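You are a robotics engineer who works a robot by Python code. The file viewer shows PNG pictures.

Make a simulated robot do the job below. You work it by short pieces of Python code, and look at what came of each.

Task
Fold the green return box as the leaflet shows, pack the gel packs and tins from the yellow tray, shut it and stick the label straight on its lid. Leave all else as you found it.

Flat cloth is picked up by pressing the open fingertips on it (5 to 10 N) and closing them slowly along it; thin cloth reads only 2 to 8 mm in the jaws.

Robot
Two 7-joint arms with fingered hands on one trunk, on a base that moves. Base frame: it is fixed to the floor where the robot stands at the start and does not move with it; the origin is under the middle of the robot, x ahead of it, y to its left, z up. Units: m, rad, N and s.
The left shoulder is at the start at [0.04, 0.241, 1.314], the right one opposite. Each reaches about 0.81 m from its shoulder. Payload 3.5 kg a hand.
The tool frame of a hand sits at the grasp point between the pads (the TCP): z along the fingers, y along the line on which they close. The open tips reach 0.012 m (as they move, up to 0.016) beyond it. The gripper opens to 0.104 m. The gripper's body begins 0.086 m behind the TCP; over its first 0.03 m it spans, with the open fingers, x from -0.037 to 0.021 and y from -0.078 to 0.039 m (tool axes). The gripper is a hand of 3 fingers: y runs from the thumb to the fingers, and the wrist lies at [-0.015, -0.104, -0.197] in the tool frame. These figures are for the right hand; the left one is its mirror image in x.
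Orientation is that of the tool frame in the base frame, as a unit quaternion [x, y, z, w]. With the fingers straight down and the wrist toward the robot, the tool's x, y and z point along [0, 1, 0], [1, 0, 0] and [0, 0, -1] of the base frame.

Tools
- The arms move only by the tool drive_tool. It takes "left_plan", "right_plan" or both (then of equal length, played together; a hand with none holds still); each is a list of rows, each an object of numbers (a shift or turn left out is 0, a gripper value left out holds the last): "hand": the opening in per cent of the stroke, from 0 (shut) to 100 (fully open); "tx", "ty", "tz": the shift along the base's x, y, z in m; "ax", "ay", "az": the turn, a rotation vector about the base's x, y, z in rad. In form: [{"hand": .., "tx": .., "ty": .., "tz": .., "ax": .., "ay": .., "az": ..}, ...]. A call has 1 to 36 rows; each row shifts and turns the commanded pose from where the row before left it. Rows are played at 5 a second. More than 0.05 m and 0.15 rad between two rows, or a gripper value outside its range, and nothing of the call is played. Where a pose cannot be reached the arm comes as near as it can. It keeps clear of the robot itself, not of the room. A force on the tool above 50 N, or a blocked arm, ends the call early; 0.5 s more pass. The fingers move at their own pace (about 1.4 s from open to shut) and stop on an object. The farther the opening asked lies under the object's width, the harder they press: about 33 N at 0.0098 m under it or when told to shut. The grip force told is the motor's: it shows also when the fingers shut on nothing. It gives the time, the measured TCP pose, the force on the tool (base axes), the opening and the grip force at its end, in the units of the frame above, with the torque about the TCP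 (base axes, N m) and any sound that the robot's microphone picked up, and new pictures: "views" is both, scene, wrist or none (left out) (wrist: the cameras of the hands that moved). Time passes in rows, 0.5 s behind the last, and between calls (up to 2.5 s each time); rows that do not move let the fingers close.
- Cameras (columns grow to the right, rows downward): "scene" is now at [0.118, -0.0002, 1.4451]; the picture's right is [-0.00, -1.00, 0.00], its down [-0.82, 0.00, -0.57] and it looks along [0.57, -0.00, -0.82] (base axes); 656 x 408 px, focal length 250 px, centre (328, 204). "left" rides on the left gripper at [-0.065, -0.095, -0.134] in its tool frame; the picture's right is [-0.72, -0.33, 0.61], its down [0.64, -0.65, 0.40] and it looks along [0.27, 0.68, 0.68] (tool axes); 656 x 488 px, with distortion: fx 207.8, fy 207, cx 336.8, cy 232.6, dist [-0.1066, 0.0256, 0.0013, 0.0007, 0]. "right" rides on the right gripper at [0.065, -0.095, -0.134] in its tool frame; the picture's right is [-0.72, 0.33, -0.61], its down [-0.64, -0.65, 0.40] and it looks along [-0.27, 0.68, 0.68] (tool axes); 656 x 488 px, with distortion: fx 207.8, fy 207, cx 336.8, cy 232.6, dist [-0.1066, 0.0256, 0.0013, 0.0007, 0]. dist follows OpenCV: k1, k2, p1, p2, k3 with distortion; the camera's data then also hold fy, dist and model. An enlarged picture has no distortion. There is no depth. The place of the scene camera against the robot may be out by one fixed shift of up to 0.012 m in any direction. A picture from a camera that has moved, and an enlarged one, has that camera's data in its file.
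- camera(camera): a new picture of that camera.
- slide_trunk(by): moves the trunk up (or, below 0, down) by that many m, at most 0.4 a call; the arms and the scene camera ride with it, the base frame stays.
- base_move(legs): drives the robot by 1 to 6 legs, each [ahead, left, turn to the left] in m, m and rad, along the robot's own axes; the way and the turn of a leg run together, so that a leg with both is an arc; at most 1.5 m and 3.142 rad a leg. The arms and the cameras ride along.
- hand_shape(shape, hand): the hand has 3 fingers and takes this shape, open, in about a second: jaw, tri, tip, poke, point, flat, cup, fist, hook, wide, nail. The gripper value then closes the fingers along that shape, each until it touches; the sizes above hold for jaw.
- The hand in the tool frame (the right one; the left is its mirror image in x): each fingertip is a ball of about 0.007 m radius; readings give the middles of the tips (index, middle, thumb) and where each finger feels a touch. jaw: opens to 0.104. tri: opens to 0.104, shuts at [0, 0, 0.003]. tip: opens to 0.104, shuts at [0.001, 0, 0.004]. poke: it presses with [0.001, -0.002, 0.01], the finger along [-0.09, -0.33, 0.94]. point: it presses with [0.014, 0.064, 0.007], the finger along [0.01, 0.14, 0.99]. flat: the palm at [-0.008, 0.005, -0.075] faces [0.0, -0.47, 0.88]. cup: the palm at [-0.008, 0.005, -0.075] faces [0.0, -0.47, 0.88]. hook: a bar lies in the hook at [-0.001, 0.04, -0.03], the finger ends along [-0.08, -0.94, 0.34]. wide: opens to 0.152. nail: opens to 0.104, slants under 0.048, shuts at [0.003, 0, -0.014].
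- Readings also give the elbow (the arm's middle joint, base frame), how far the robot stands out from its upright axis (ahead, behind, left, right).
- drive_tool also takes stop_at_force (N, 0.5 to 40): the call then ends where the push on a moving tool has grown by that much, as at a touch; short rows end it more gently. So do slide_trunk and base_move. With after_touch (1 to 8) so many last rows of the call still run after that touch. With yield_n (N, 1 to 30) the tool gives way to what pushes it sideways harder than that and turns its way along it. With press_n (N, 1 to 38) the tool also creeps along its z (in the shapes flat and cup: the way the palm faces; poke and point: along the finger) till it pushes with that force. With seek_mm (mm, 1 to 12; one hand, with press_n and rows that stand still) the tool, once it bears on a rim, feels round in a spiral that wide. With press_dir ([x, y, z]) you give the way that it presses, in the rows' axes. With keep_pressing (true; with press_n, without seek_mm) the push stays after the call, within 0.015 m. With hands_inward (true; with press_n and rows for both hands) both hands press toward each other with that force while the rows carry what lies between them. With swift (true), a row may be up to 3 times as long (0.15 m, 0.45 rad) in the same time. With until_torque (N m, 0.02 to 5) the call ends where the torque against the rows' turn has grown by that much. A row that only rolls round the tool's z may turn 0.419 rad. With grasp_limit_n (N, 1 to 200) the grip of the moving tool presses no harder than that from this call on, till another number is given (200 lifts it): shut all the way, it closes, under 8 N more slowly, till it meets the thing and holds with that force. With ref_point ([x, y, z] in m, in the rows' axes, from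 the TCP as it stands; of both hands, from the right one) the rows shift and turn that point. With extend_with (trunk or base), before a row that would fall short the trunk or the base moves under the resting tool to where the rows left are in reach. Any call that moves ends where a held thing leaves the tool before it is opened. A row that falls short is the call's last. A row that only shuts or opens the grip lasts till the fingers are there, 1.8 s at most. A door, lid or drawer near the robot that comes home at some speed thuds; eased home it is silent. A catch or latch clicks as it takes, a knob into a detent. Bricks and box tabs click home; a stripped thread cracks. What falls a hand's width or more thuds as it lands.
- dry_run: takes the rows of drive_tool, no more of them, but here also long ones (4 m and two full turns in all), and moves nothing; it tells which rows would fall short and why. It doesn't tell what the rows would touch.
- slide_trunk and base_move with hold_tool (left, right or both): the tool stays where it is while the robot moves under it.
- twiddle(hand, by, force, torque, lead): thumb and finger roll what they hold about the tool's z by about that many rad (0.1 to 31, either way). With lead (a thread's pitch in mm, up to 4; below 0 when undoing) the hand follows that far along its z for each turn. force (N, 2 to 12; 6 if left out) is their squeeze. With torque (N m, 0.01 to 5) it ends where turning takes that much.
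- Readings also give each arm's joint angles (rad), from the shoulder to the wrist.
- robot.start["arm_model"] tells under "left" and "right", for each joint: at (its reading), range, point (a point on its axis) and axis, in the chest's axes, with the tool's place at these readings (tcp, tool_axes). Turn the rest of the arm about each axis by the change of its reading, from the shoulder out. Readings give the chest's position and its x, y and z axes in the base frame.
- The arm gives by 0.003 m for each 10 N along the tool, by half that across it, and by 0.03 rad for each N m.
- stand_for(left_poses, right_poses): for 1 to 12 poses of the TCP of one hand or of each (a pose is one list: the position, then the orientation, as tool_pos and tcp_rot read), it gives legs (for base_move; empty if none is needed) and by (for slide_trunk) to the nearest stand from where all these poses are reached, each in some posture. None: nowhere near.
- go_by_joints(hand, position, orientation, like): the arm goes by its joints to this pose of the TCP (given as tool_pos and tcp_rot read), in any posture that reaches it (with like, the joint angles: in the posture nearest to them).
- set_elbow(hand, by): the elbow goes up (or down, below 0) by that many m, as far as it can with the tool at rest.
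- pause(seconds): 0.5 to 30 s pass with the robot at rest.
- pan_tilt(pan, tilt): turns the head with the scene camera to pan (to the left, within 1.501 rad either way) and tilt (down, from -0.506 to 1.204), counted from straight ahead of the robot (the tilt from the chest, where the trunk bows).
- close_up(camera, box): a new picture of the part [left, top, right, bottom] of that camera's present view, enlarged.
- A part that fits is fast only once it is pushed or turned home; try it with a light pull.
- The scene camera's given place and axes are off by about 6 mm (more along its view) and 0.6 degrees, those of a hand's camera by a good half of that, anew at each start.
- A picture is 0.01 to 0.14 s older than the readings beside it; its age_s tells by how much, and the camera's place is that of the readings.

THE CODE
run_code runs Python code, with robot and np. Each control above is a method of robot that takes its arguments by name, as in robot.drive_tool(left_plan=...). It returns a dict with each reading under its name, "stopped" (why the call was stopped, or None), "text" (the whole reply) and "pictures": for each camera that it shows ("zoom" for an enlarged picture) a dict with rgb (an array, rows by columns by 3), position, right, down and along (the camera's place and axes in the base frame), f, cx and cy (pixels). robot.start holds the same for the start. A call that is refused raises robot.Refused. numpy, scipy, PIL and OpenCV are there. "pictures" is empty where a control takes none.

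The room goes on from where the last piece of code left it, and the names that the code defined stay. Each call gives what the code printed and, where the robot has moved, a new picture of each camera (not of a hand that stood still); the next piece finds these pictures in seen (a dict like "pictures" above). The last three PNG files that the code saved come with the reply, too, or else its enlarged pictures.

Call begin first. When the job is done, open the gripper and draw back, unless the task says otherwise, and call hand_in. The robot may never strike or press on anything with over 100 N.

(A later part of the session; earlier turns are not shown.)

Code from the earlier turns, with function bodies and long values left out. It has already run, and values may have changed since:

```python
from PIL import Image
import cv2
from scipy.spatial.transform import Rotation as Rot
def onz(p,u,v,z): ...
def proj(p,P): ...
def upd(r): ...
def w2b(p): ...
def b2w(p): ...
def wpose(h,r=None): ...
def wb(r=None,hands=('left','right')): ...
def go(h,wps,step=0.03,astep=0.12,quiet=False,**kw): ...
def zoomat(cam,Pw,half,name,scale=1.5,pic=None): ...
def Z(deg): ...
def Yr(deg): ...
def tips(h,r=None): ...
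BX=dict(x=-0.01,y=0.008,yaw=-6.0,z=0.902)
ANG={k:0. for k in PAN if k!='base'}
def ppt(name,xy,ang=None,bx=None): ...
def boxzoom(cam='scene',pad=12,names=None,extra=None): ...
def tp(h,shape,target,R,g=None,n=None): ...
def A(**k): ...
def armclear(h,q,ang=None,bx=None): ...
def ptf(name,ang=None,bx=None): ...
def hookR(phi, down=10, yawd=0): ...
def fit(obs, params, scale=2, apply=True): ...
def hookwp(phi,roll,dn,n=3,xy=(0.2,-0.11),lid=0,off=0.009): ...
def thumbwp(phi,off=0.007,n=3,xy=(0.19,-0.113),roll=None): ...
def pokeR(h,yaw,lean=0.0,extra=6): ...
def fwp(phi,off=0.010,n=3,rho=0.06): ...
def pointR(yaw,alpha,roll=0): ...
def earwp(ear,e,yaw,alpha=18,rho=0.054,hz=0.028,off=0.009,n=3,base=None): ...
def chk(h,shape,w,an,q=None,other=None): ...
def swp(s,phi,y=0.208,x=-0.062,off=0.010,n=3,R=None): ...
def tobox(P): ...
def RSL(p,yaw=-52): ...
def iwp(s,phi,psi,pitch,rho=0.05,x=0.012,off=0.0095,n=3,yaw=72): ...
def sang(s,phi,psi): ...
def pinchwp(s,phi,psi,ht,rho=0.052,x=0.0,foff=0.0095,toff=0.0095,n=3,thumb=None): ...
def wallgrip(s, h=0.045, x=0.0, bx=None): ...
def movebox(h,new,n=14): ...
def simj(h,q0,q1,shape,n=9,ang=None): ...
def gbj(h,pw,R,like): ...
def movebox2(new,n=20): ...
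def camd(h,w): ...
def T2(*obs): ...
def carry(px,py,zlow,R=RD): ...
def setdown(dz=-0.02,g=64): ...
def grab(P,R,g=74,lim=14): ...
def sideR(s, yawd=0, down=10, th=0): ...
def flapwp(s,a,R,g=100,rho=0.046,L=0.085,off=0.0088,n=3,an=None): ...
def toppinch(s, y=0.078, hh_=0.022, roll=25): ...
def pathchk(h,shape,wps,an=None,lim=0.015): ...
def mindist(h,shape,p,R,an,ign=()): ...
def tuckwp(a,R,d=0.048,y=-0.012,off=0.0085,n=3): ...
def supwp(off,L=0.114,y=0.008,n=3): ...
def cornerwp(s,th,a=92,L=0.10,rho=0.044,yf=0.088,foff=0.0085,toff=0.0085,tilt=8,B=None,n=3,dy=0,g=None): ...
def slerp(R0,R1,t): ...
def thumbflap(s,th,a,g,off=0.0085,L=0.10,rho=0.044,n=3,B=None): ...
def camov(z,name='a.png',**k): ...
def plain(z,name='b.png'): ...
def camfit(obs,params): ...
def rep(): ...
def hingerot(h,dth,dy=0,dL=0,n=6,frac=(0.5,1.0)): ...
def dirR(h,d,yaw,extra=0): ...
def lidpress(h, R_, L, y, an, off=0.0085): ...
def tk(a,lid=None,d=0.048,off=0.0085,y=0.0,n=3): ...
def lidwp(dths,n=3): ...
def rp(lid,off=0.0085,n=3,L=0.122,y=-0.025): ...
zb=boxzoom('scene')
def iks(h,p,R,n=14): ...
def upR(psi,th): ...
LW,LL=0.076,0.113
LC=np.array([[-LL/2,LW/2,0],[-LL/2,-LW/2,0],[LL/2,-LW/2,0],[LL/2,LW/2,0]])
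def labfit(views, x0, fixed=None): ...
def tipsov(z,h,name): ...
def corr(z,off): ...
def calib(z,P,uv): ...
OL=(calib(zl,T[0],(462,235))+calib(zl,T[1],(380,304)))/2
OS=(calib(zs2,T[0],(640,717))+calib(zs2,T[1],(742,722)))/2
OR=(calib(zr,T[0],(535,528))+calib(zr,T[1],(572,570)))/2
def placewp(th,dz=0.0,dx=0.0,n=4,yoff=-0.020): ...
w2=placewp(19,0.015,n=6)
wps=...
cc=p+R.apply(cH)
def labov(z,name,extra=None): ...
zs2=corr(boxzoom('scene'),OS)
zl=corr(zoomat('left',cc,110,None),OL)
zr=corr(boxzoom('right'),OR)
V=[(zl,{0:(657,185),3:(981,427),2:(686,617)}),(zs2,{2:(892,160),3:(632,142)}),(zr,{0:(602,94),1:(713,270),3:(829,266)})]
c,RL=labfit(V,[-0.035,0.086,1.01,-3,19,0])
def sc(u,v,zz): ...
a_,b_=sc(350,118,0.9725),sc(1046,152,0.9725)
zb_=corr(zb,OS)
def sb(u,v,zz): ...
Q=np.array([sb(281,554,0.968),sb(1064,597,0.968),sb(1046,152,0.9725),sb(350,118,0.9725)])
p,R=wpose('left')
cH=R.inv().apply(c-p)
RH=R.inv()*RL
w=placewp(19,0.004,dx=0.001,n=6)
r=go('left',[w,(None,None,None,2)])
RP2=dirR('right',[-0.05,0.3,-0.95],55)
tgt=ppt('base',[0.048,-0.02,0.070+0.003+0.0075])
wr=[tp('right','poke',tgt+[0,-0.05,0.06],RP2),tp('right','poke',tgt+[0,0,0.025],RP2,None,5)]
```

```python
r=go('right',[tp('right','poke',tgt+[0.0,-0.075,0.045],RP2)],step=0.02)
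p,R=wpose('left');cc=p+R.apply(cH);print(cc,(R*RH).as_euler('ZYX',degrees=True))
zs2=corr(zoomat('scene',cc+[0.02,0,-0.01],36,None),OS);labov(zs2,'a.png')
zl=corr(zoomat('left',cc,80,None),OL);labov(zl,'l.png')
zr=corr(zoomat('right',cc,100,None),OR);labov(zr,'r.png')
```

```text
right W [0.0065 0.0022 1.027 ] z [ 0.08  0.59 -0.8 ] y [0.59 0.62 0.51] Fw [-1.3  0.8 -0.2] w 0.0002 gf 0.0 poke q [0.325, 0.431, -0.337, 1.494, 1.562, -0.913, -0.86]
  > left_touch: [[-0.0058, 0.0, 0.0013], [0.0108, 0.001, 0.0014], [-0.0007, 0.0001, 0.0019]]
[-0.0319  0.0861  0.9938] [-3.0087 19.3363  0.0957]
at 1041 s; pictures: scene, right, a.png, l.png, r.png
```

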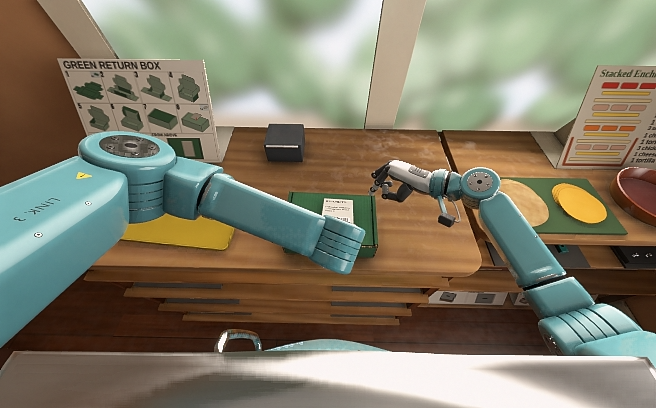

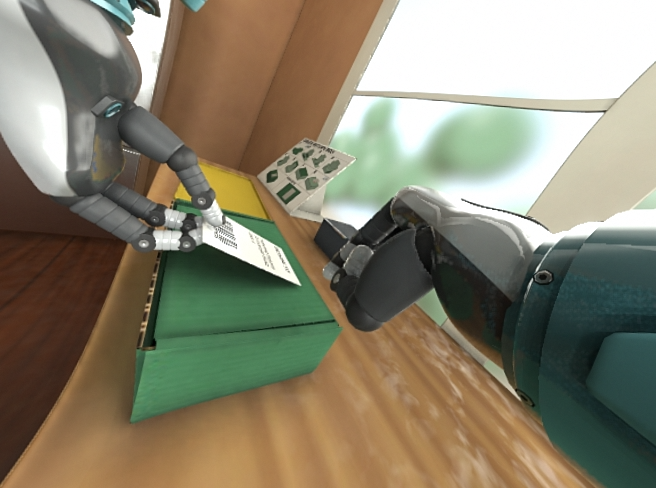

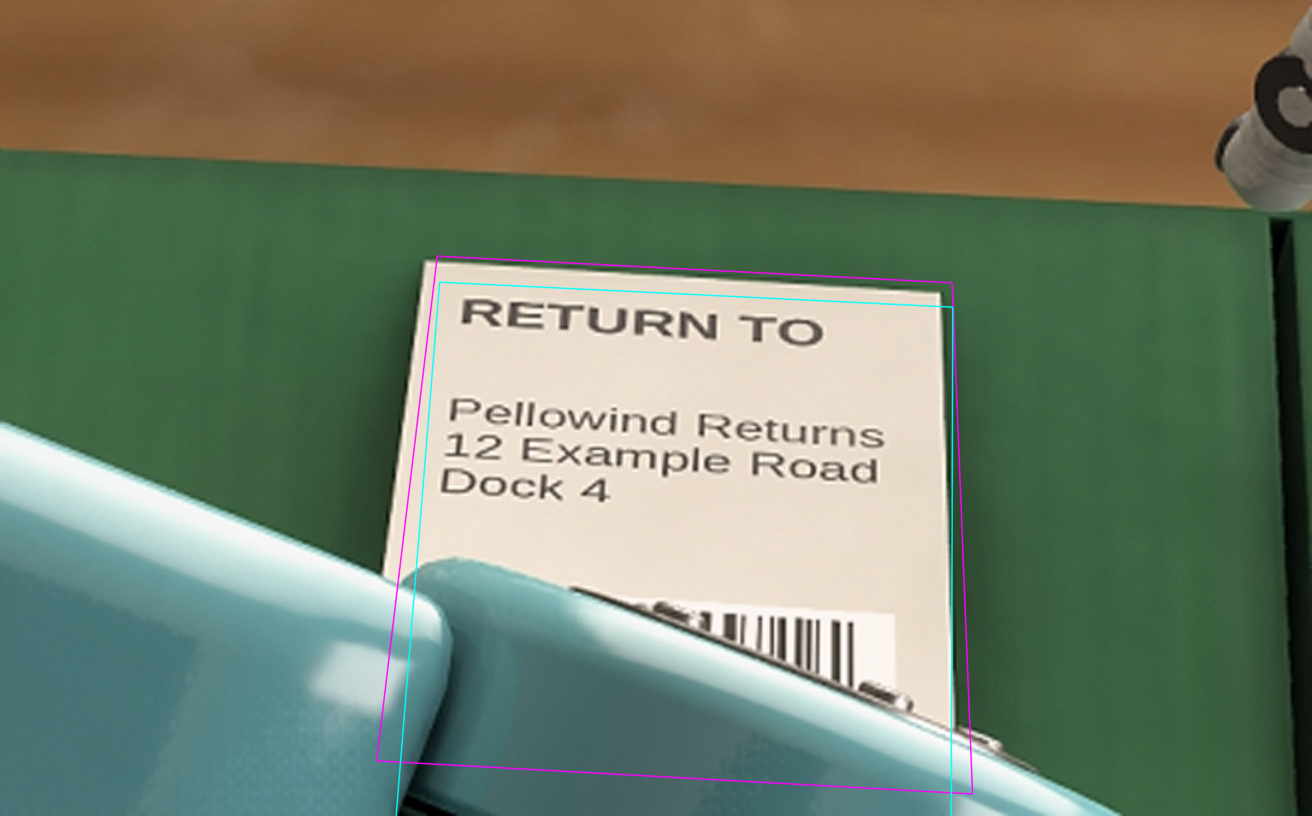

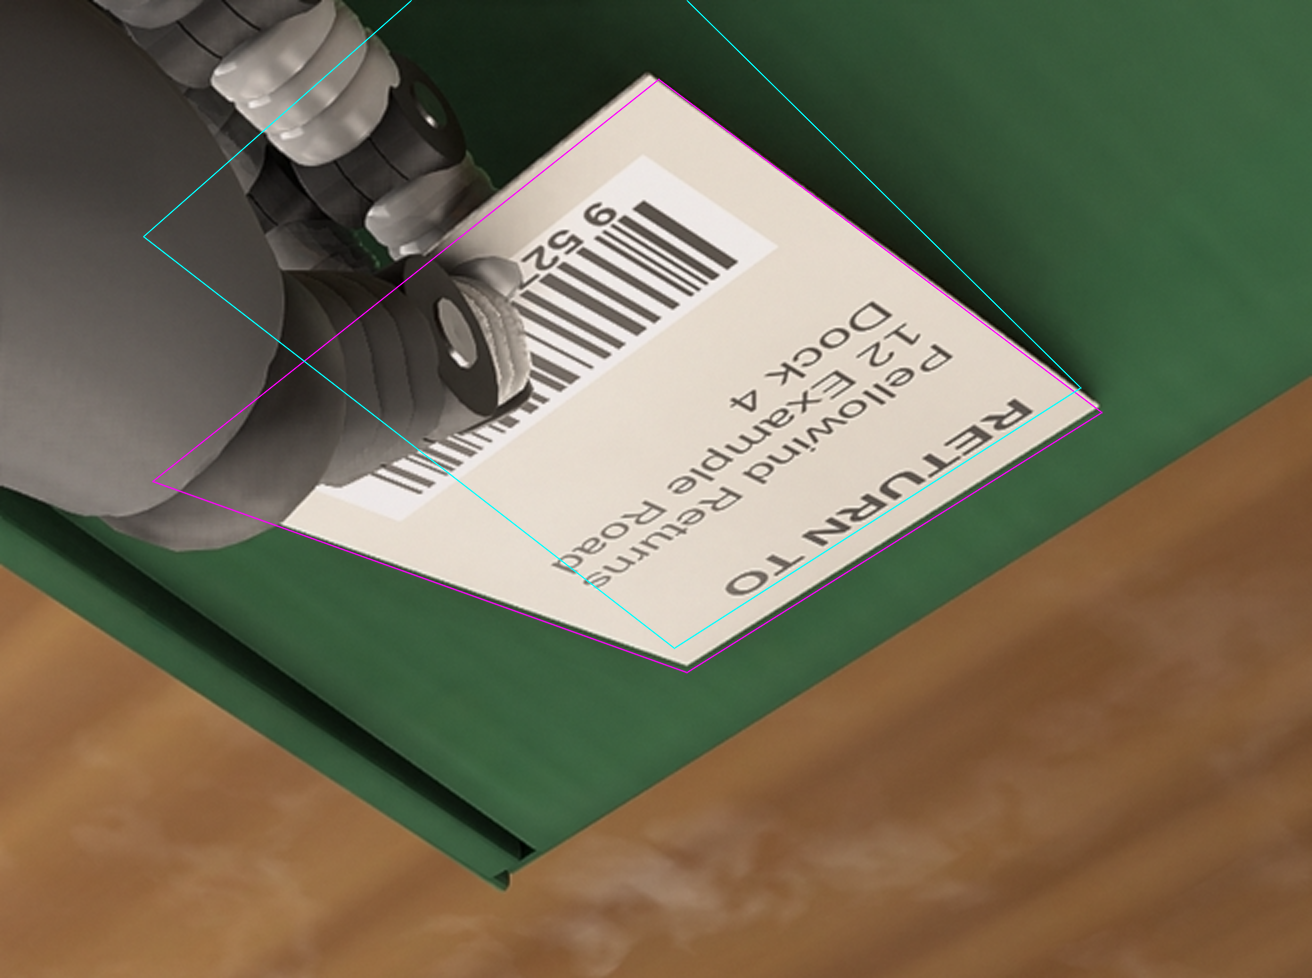

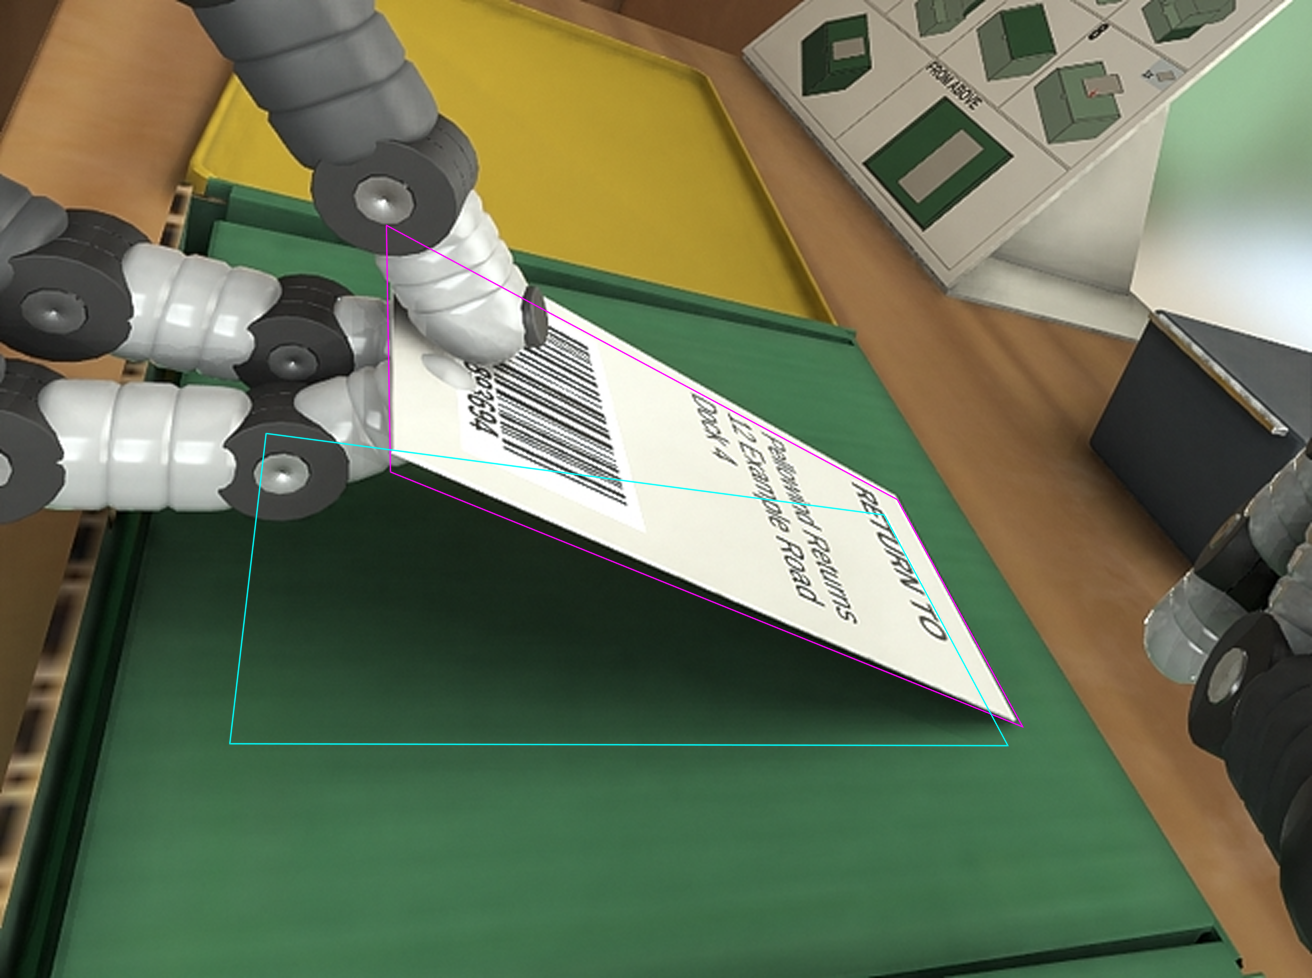

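```python
V=[(zl,{0:(650,73),3:(1100,405),2:(686,664)}),(zs2,{2:(941,292),3:(425,260)}),(zr,{1:(392,449),2:(1015,720),3:(898,495)})]
c,RL=labfit(V,[-0.035,0.086,1.0,-3,19,0])
print(tobox(c+RL.apply(LC)).round(4))
p,R=wpose('left');print('in hand',R.inv().apply(c-p).round(4),(RH.inv()*R.inv()*RL).as_euler('ZYX',degrees=True).round(2))
cH=R.inv().apply(c-p);RH=R.inv()*RL
w=placewp(19,0.0,dx=0.001,n=6);print((w[0]-p).round(4),(w[1]*R.inv()).as_rotvec(degrees=True).round(2))
```

```text
centre [-0.0332  0.087   0.9952] yaw,pitch,roll [-2.6  20.18 -0.03] res [  6.   5.   2.  -3.   1.   3.   3.  -5.   3.   4.  -5.   4.  -0.  -1. -10.  -2.]
[[-0.0498  0.0191  0.1126]
 [-0.0494 -0.0569  0.1127]
 [ 0.0566 -0.0564  0.0737]
 [ 0.0563  0.0196  0.0737]]
in hand [-0.0009 -0.0042  0.048 ] [ 0.38  0.85 -0.26]
[ 0.0003 -0.0012 -0.0057] [-0.03 -1.18 -0.29]
at 1041 s; pictures: none, as the robot has not moved
```

```python
p,R=wpose('left')
far=c+RL.apply([LL/2,0,0]);Rd=Z(-0.27)
r=go('left',[(far+Rd.apply(p-far)+[0,-0.001,-0.0045],Rd*R,None,6),(None,None,None,3)])
p,R=wpose('left');cc=p+R.apply(cH);print(tobox(cc+(R*RH).apply(LC)).round(4))
zs2=corr(zoomat('scene',cc+[0.02,0,-0.01],36,None),OS);labov(zs2,'a.png')
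zl=corr(zoomat('left',cc,80,None),OL);labov(zl,'l.png')
zr=corr(zoomat('right',cc,100,None),OR);labov(zr,'r.png')
```

```text
left W [-0.0775  0.0905  1.0062] z [ 0.9  -0.1  -0.42] y [-0.42 -0.02 -0.91] Fw [ 0.3  0.5 -0.3] w 0.0028 gf 13.8 jaw q [1.229, 0.124, -1.934, 1.841, 0.583, -1.37, -1.244]
  > left_mean force: [0.17, 0.37, 0.43]
  > left_touch: [[-0.0057, 0.0003, 0.0019], [0.0115, 0.0007, 0.0016], [-0.0001, -0.0005, 0.0025]]
  > right_mean force: [0.29, -0.02, 0.23]
[[-0.0487  0.0192  0.1074]
 [-0.0488 -0.0568  0.1073]
 [ 0.0573 -0.057   0.0684]
 [ 0.0573  0.019   0.0684]]
at 1043 s; pictures: scene, left, a.png, l.png, r.png
```

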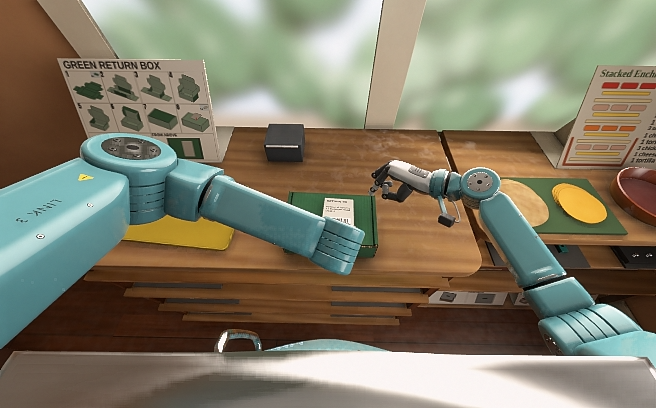

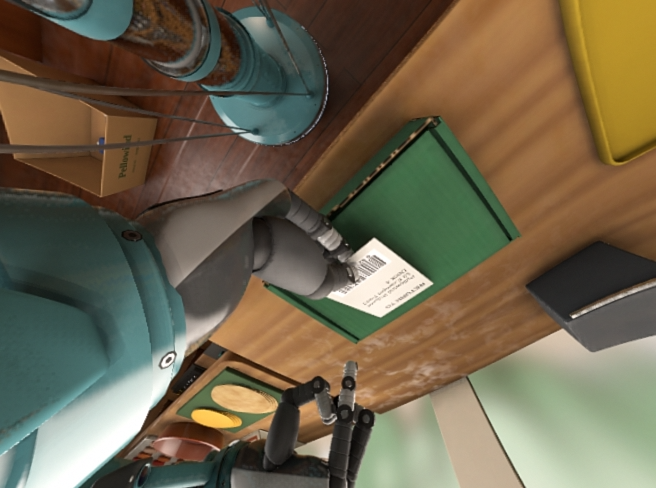

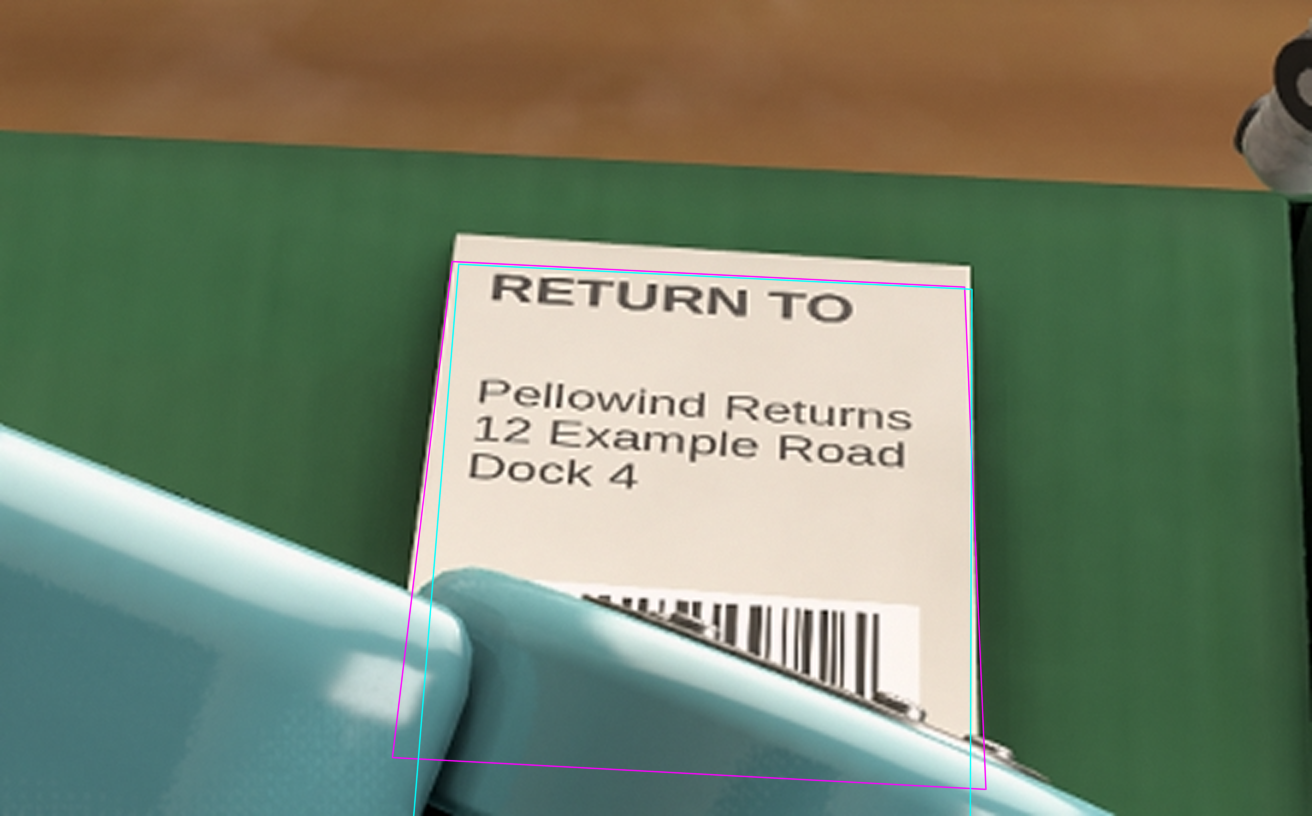

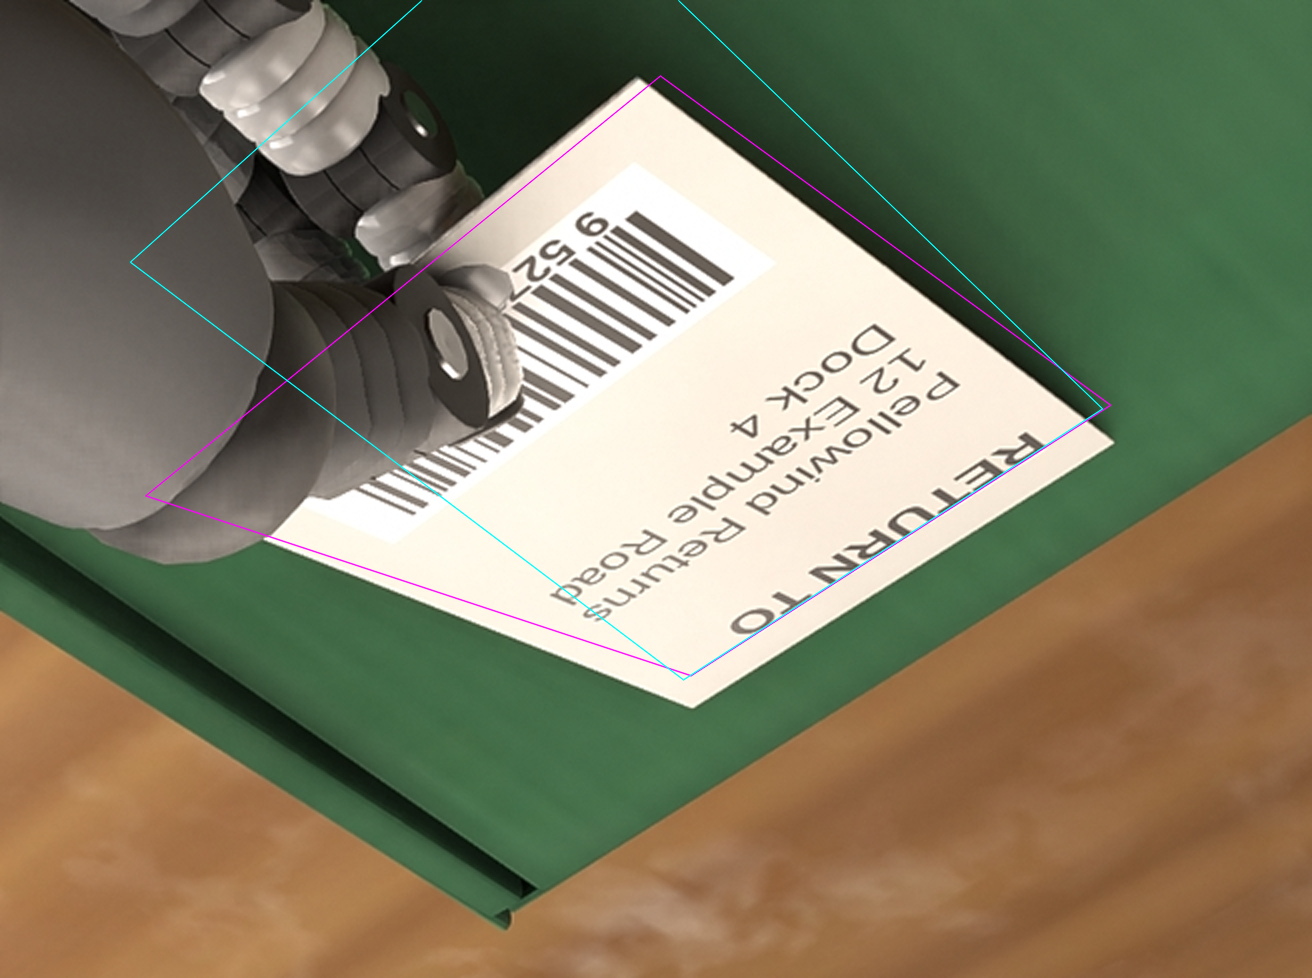

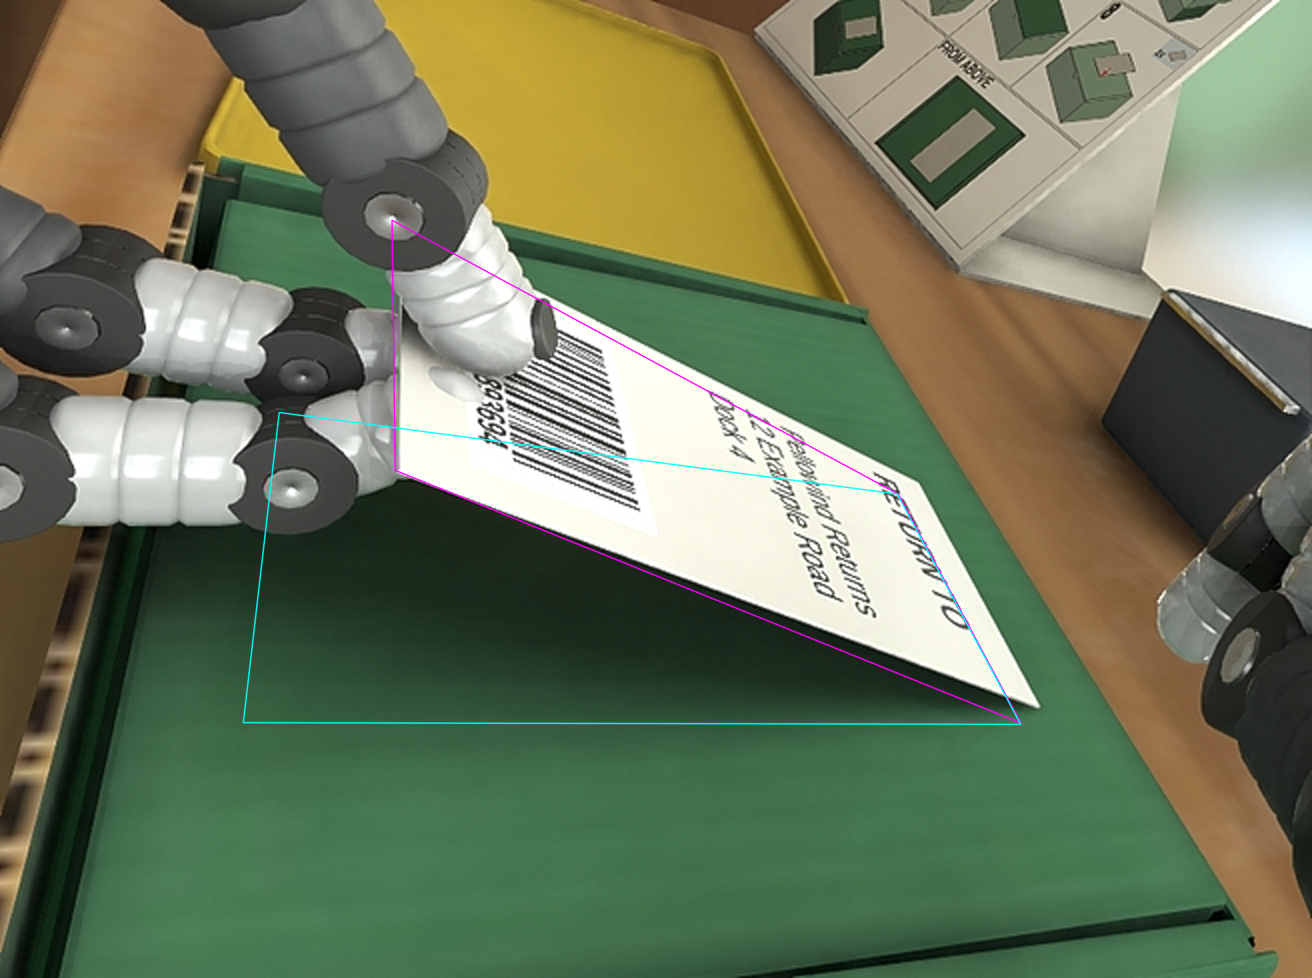

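```python
V=[(zl,{0:(638,77),3:(1114,441),2:(693,708)}),(zs2,{2:(970,266),3:(457,234)}),(zr,{1:(399,470),2:(1039,706),3:(919,483)})]
c,RL=labfit(V,[-0.035,0.086,1.0,-3,19,0])
print(tobox(c+RL.apply(LC)).round(4))
for zz in (0.972,0.974):
    a_,b_=[b2w(onz(zs2,u/2,v/2,zz)) for u,v in ((457,234),(970,266))];h1,h2=[b2w(onz(zs2,u/2,v/2,zz)) for u,v in ((10,131),(1287,193))]
    print(tobox(a_).round(4),tobox(b_).round(4),'edge yaw',np.degrees(np.arctan2(-(a_-b_)[0],(a_-b_)[1])).round(2),'hinge',tobox(h1).round(4),tobox(h2).round(4),np.degrees(np.arctan2(-(h1-h2)[0],(h1-h2)[1])).round(2))
    a_,b_=[b2w(onz(zl,u/2,v/2,zz)) for u,v in ((1114,441),(693,708))];h1,h2=[b2w(onz(zl,u/2,v/2,zz)) for u,v in ((1310,413),(538,893))]
    print('  left cam',tobox(a_).round(4),tobox(b_).round(4),'edge yaw',np.degrees(np.arctan2(-(a_-b_)[0],(a_-b_)[1])).round(2),'hinge',tobox(h1).round(4),tobox(h2).round(4),np.degrees(np.arctan2(-(h1-h2)[0],(h1-h2)[1])).round(2))
```

```text
centre [-0.0321  0.0852  0.9924] yaw,pitch,roll [-2.81 17.75 -0.36] res [ 5.  5.  5. -5.  2.  2.  6. -5.  4.  5. -6.  3.  1.  1. -8. -2.]
[[-0.0494  0.0176  0.1074]
 [-0.0491 -0.0584  0.1078]
 [ 0.0585 -0.0583  0.0734]
 [ 0.0583  0.0177  0.0729]]
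[0.0612 0.0185 0.07  ] [ 0.0599 -0.0577  0.07  ] edge yaw -3.85 hinge [0.0763 0.0872 0.07  ] [ 0.0762 -0.105   0.07  ] -2.92
  left cam [0.0617 0.016  0.07  ] [ 0.0615 -0.0604  0.07  ] edge yaw -3.01 hinge [0.0767 0.0378 0.07  ] [ 0.0778 -0.1083  0.07  ] -2.42
[0.0598 0.0184 0.072 ] [ 0.0585 -0.0575  0.072 ] edge yaw -3.85 hinge [0.0748 0.0868 0.072 ] [ 0.0747 -0.1047  0.072 ] -2.92
  left cam [0.0596 0.0165 0.072 ] [ 0.0594 -0.0591  0.072 ] edge yaw -3.01 hinge [0.0744 0.038  0.072 ] [ 0.0755 -0.1064  0.072 ] -2.42
at 1043 s; pictures: none, as the robot has not moved
```

```python
p,R=wpose('left');cH=R.inv().apply(c-p);RH=R.inv()*RL
far=c+RL.apply([LL/2,0,0]);Rd=Z(0.7)
r=go('left',[(far+Rd.apply(p-far)+[-0.003,0.0003,0],Rd*R,None,6),(None,None,None,2)])
p,R=wpose('left');cc=p+R.apply(cH);print(tobox(cc+(R*RH).apply(LC)).round(4))
zs2=corr(zoomat('scene',cc+[0.02,0,-0.01],36,None),OS);labov(zs2,'a.png')
zl=corr(zoomat('left',cc,80,None),OL);labov(zl,'l.png')
```

```text
left W [-0.0809  0.0885  1.0068] z [ 0.9  -0.1  -0.41] y [-0.42 -0.03 -0.91] Fw [ 0.5 -0.6  0. ] w 0.002 gf 14.2 jaw q [1.225, 0.117, -1.93, 1.843, 0.585, -1.382, -1.236]
  > left_mean force: [-0.22, 0.17, 0.02]
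  > left_touch: [[-0.0064, 0.0003, 0.0024], [0.0104, 0.0009, 0.0024], [-0.0009, -0.0006, 0.0028]]
  > right_mean force: [0.31, 0.27, -0.33]
[[-0.0529  0.0153  0.1079]
 [-0.0521 -0.0607  0.1085]
 [ 0.0556 -0.0599  0.0744]
 [ 0.0549  0.0161  0.0738]]
at 1045 s; pictures: scene, a.png, l.png
```

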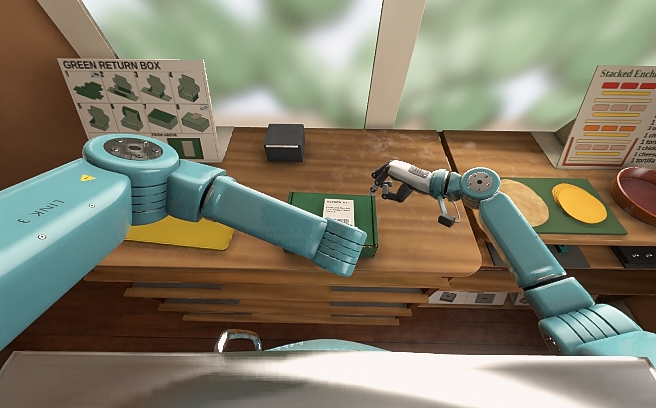

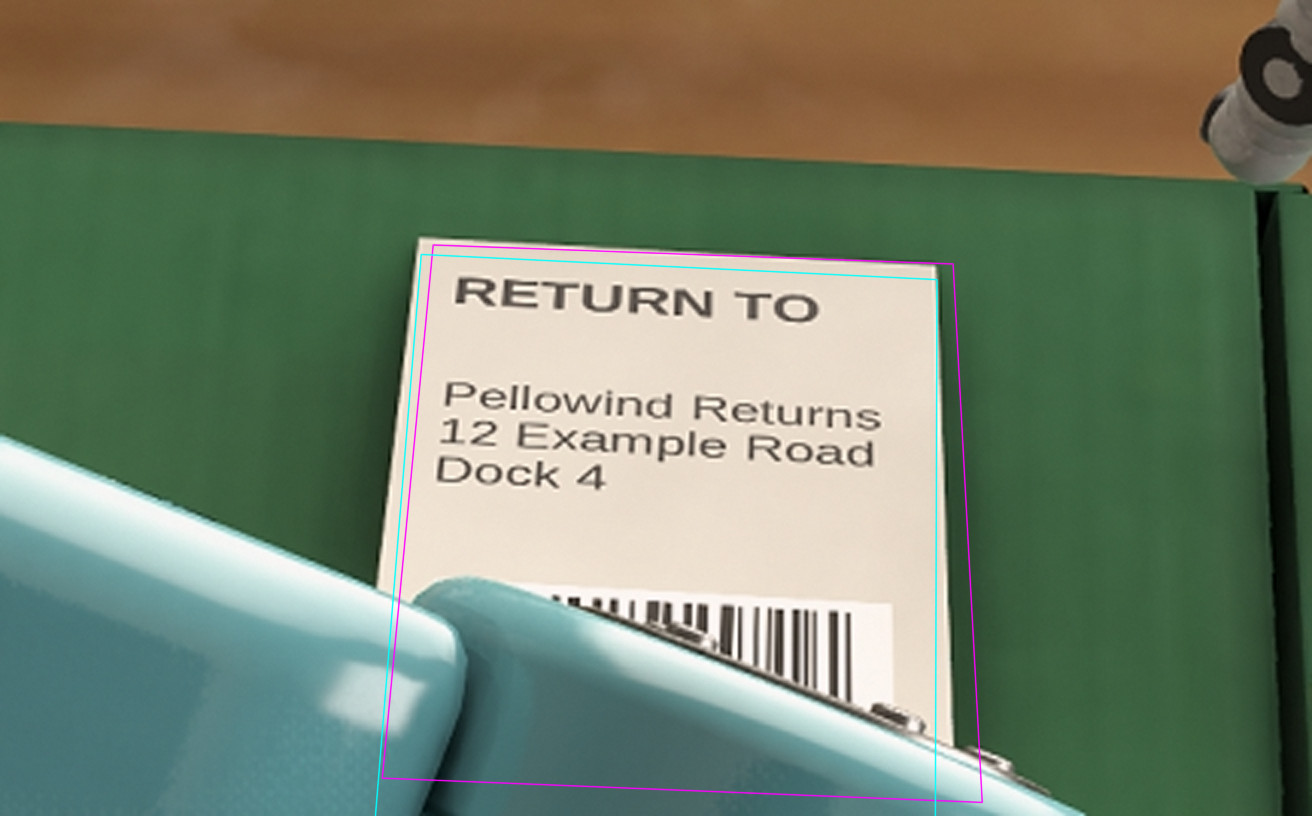

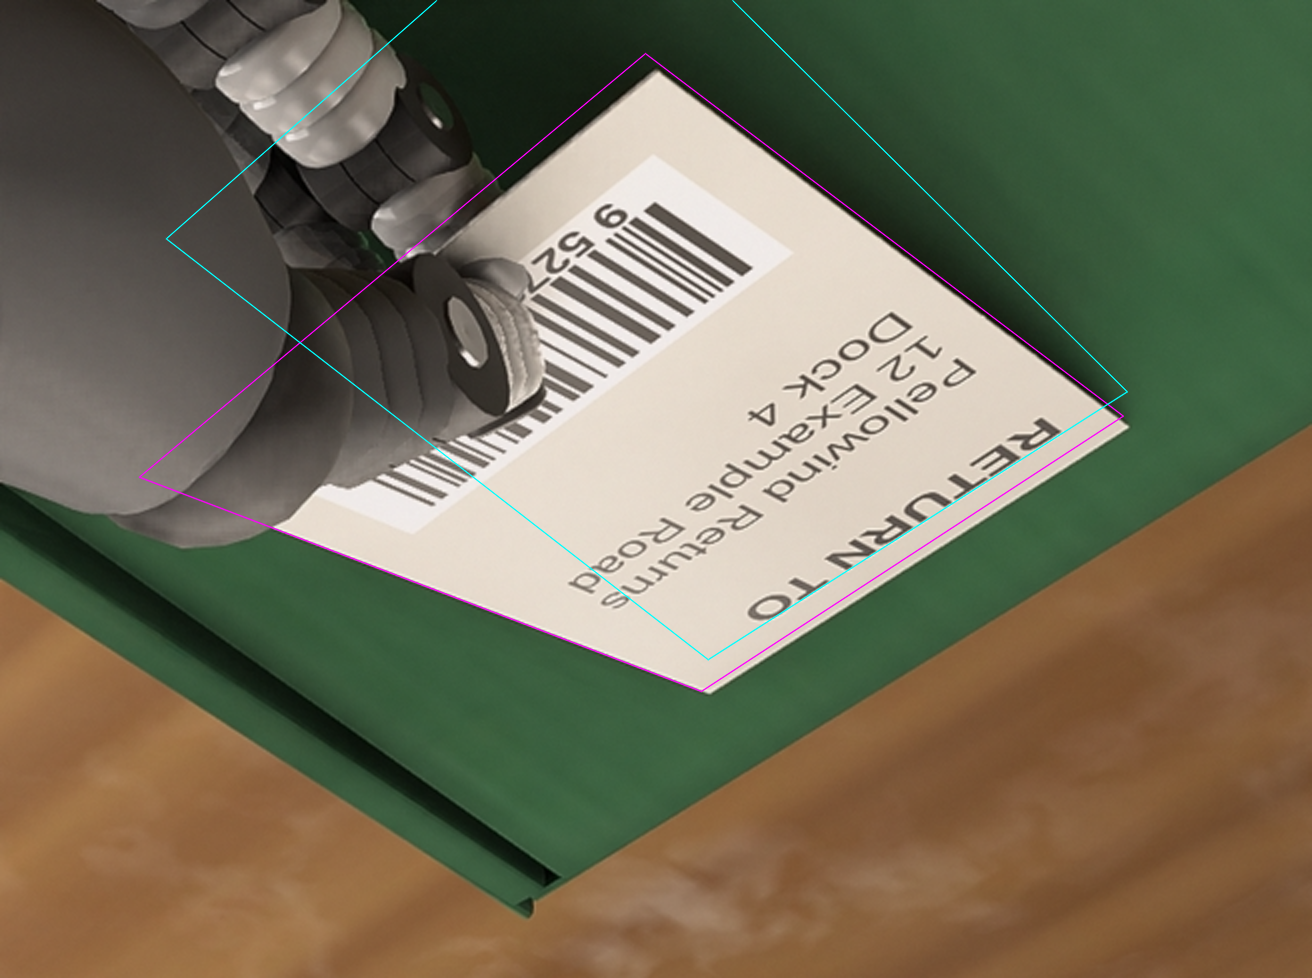

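```python
Rl=Z(BX['yaw'])*Yr(18)
tgt=ppt('base',[0.0565,-0.020,0.072])+Rl.apply([-0.010,0,0.007])
wr=[tp('right','poke',tgt+[0,-0.005,0.025],RP2,None,6),tp('right','poke',tgt+[0,0,0.004],RP2,None,6)]
r=go('right',wr);print(tobox(tips('right')[0]),tobox(tgt))
r=upd(robot.drive_tool(right_plan=[dict(tx=0)]*8,press_n=2,press_dir=[0,0,-1],keep_pressing=True));wb();print(tobox(tips('right')[0]))
zs2=corr(zoomat('scene',cc+[0.02,0,-0.01],36,None),OS);labov(zs2,'a.png')
zl=corr(zoomat('left',cc,80,None),OL);labov(zl,'l.png')
zr=corr(zoomat('right',cc,110,None),OR);labov(zr,'r.png')
```

```text
right W [0.0082 0.078  0.991 ] z [ 0.08  0.58 -0.81] y [0.6  0.62 0.51] Fw [-0.1 -1.  -0.1] w 0.0002 gf 0.0 poke q [0.354, 0.269, -0.443, 1.381, 1.443, -0.798, -0.881]
  > left_touch: [[-0.0058, -0.0005, 0.0022], [0.0108, 0.0011, 0.0019], [0.0004, 0.0001, 0.0033]]
[ 0.0437 -0.0223  0.0873] [ 0.0492 -0.02    0.0817]
left W [-0.0809  0.0886  1.0068] z [ 0.9  -0.1  -0.41] y [-0.42 -0.03 -0.91] Fw [ 0.2 -0.2  0.7] w 0.002 gf 14.3 jaw q [1.225, 0.117, -1.93, 1.843, 0.585, -1.382, -1.236]
right W [0.0083 0.0772 0.9866] z [ 0.08  0.58 -0.81] y [0.6  0.62 0.51] Fw [ 1.3 -0.2  2.5] w 0.0002 gf 0.0 poke q [0.354, 0.262, -0.442, 1.356, 1.457, -0.796, -0.909]
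  > left_mean force: [0.0, 0.02, -0.06]
  > left_touch: [[-0.0065, 0.0001, 0.0021], [0.0113, 0.0008, 0.0021], [0.0003, -0.0003, 0.0034]]
  > right_mean force: [-0.01, 0.06, 0.32]
  > right_touch: [[0.0022, -0.0031, 0.0075], -, -]
[ 0.0438 -0.0231  0.0829]
at 1049 s; pictures: scene, right, a.png, l.png, r.png
```

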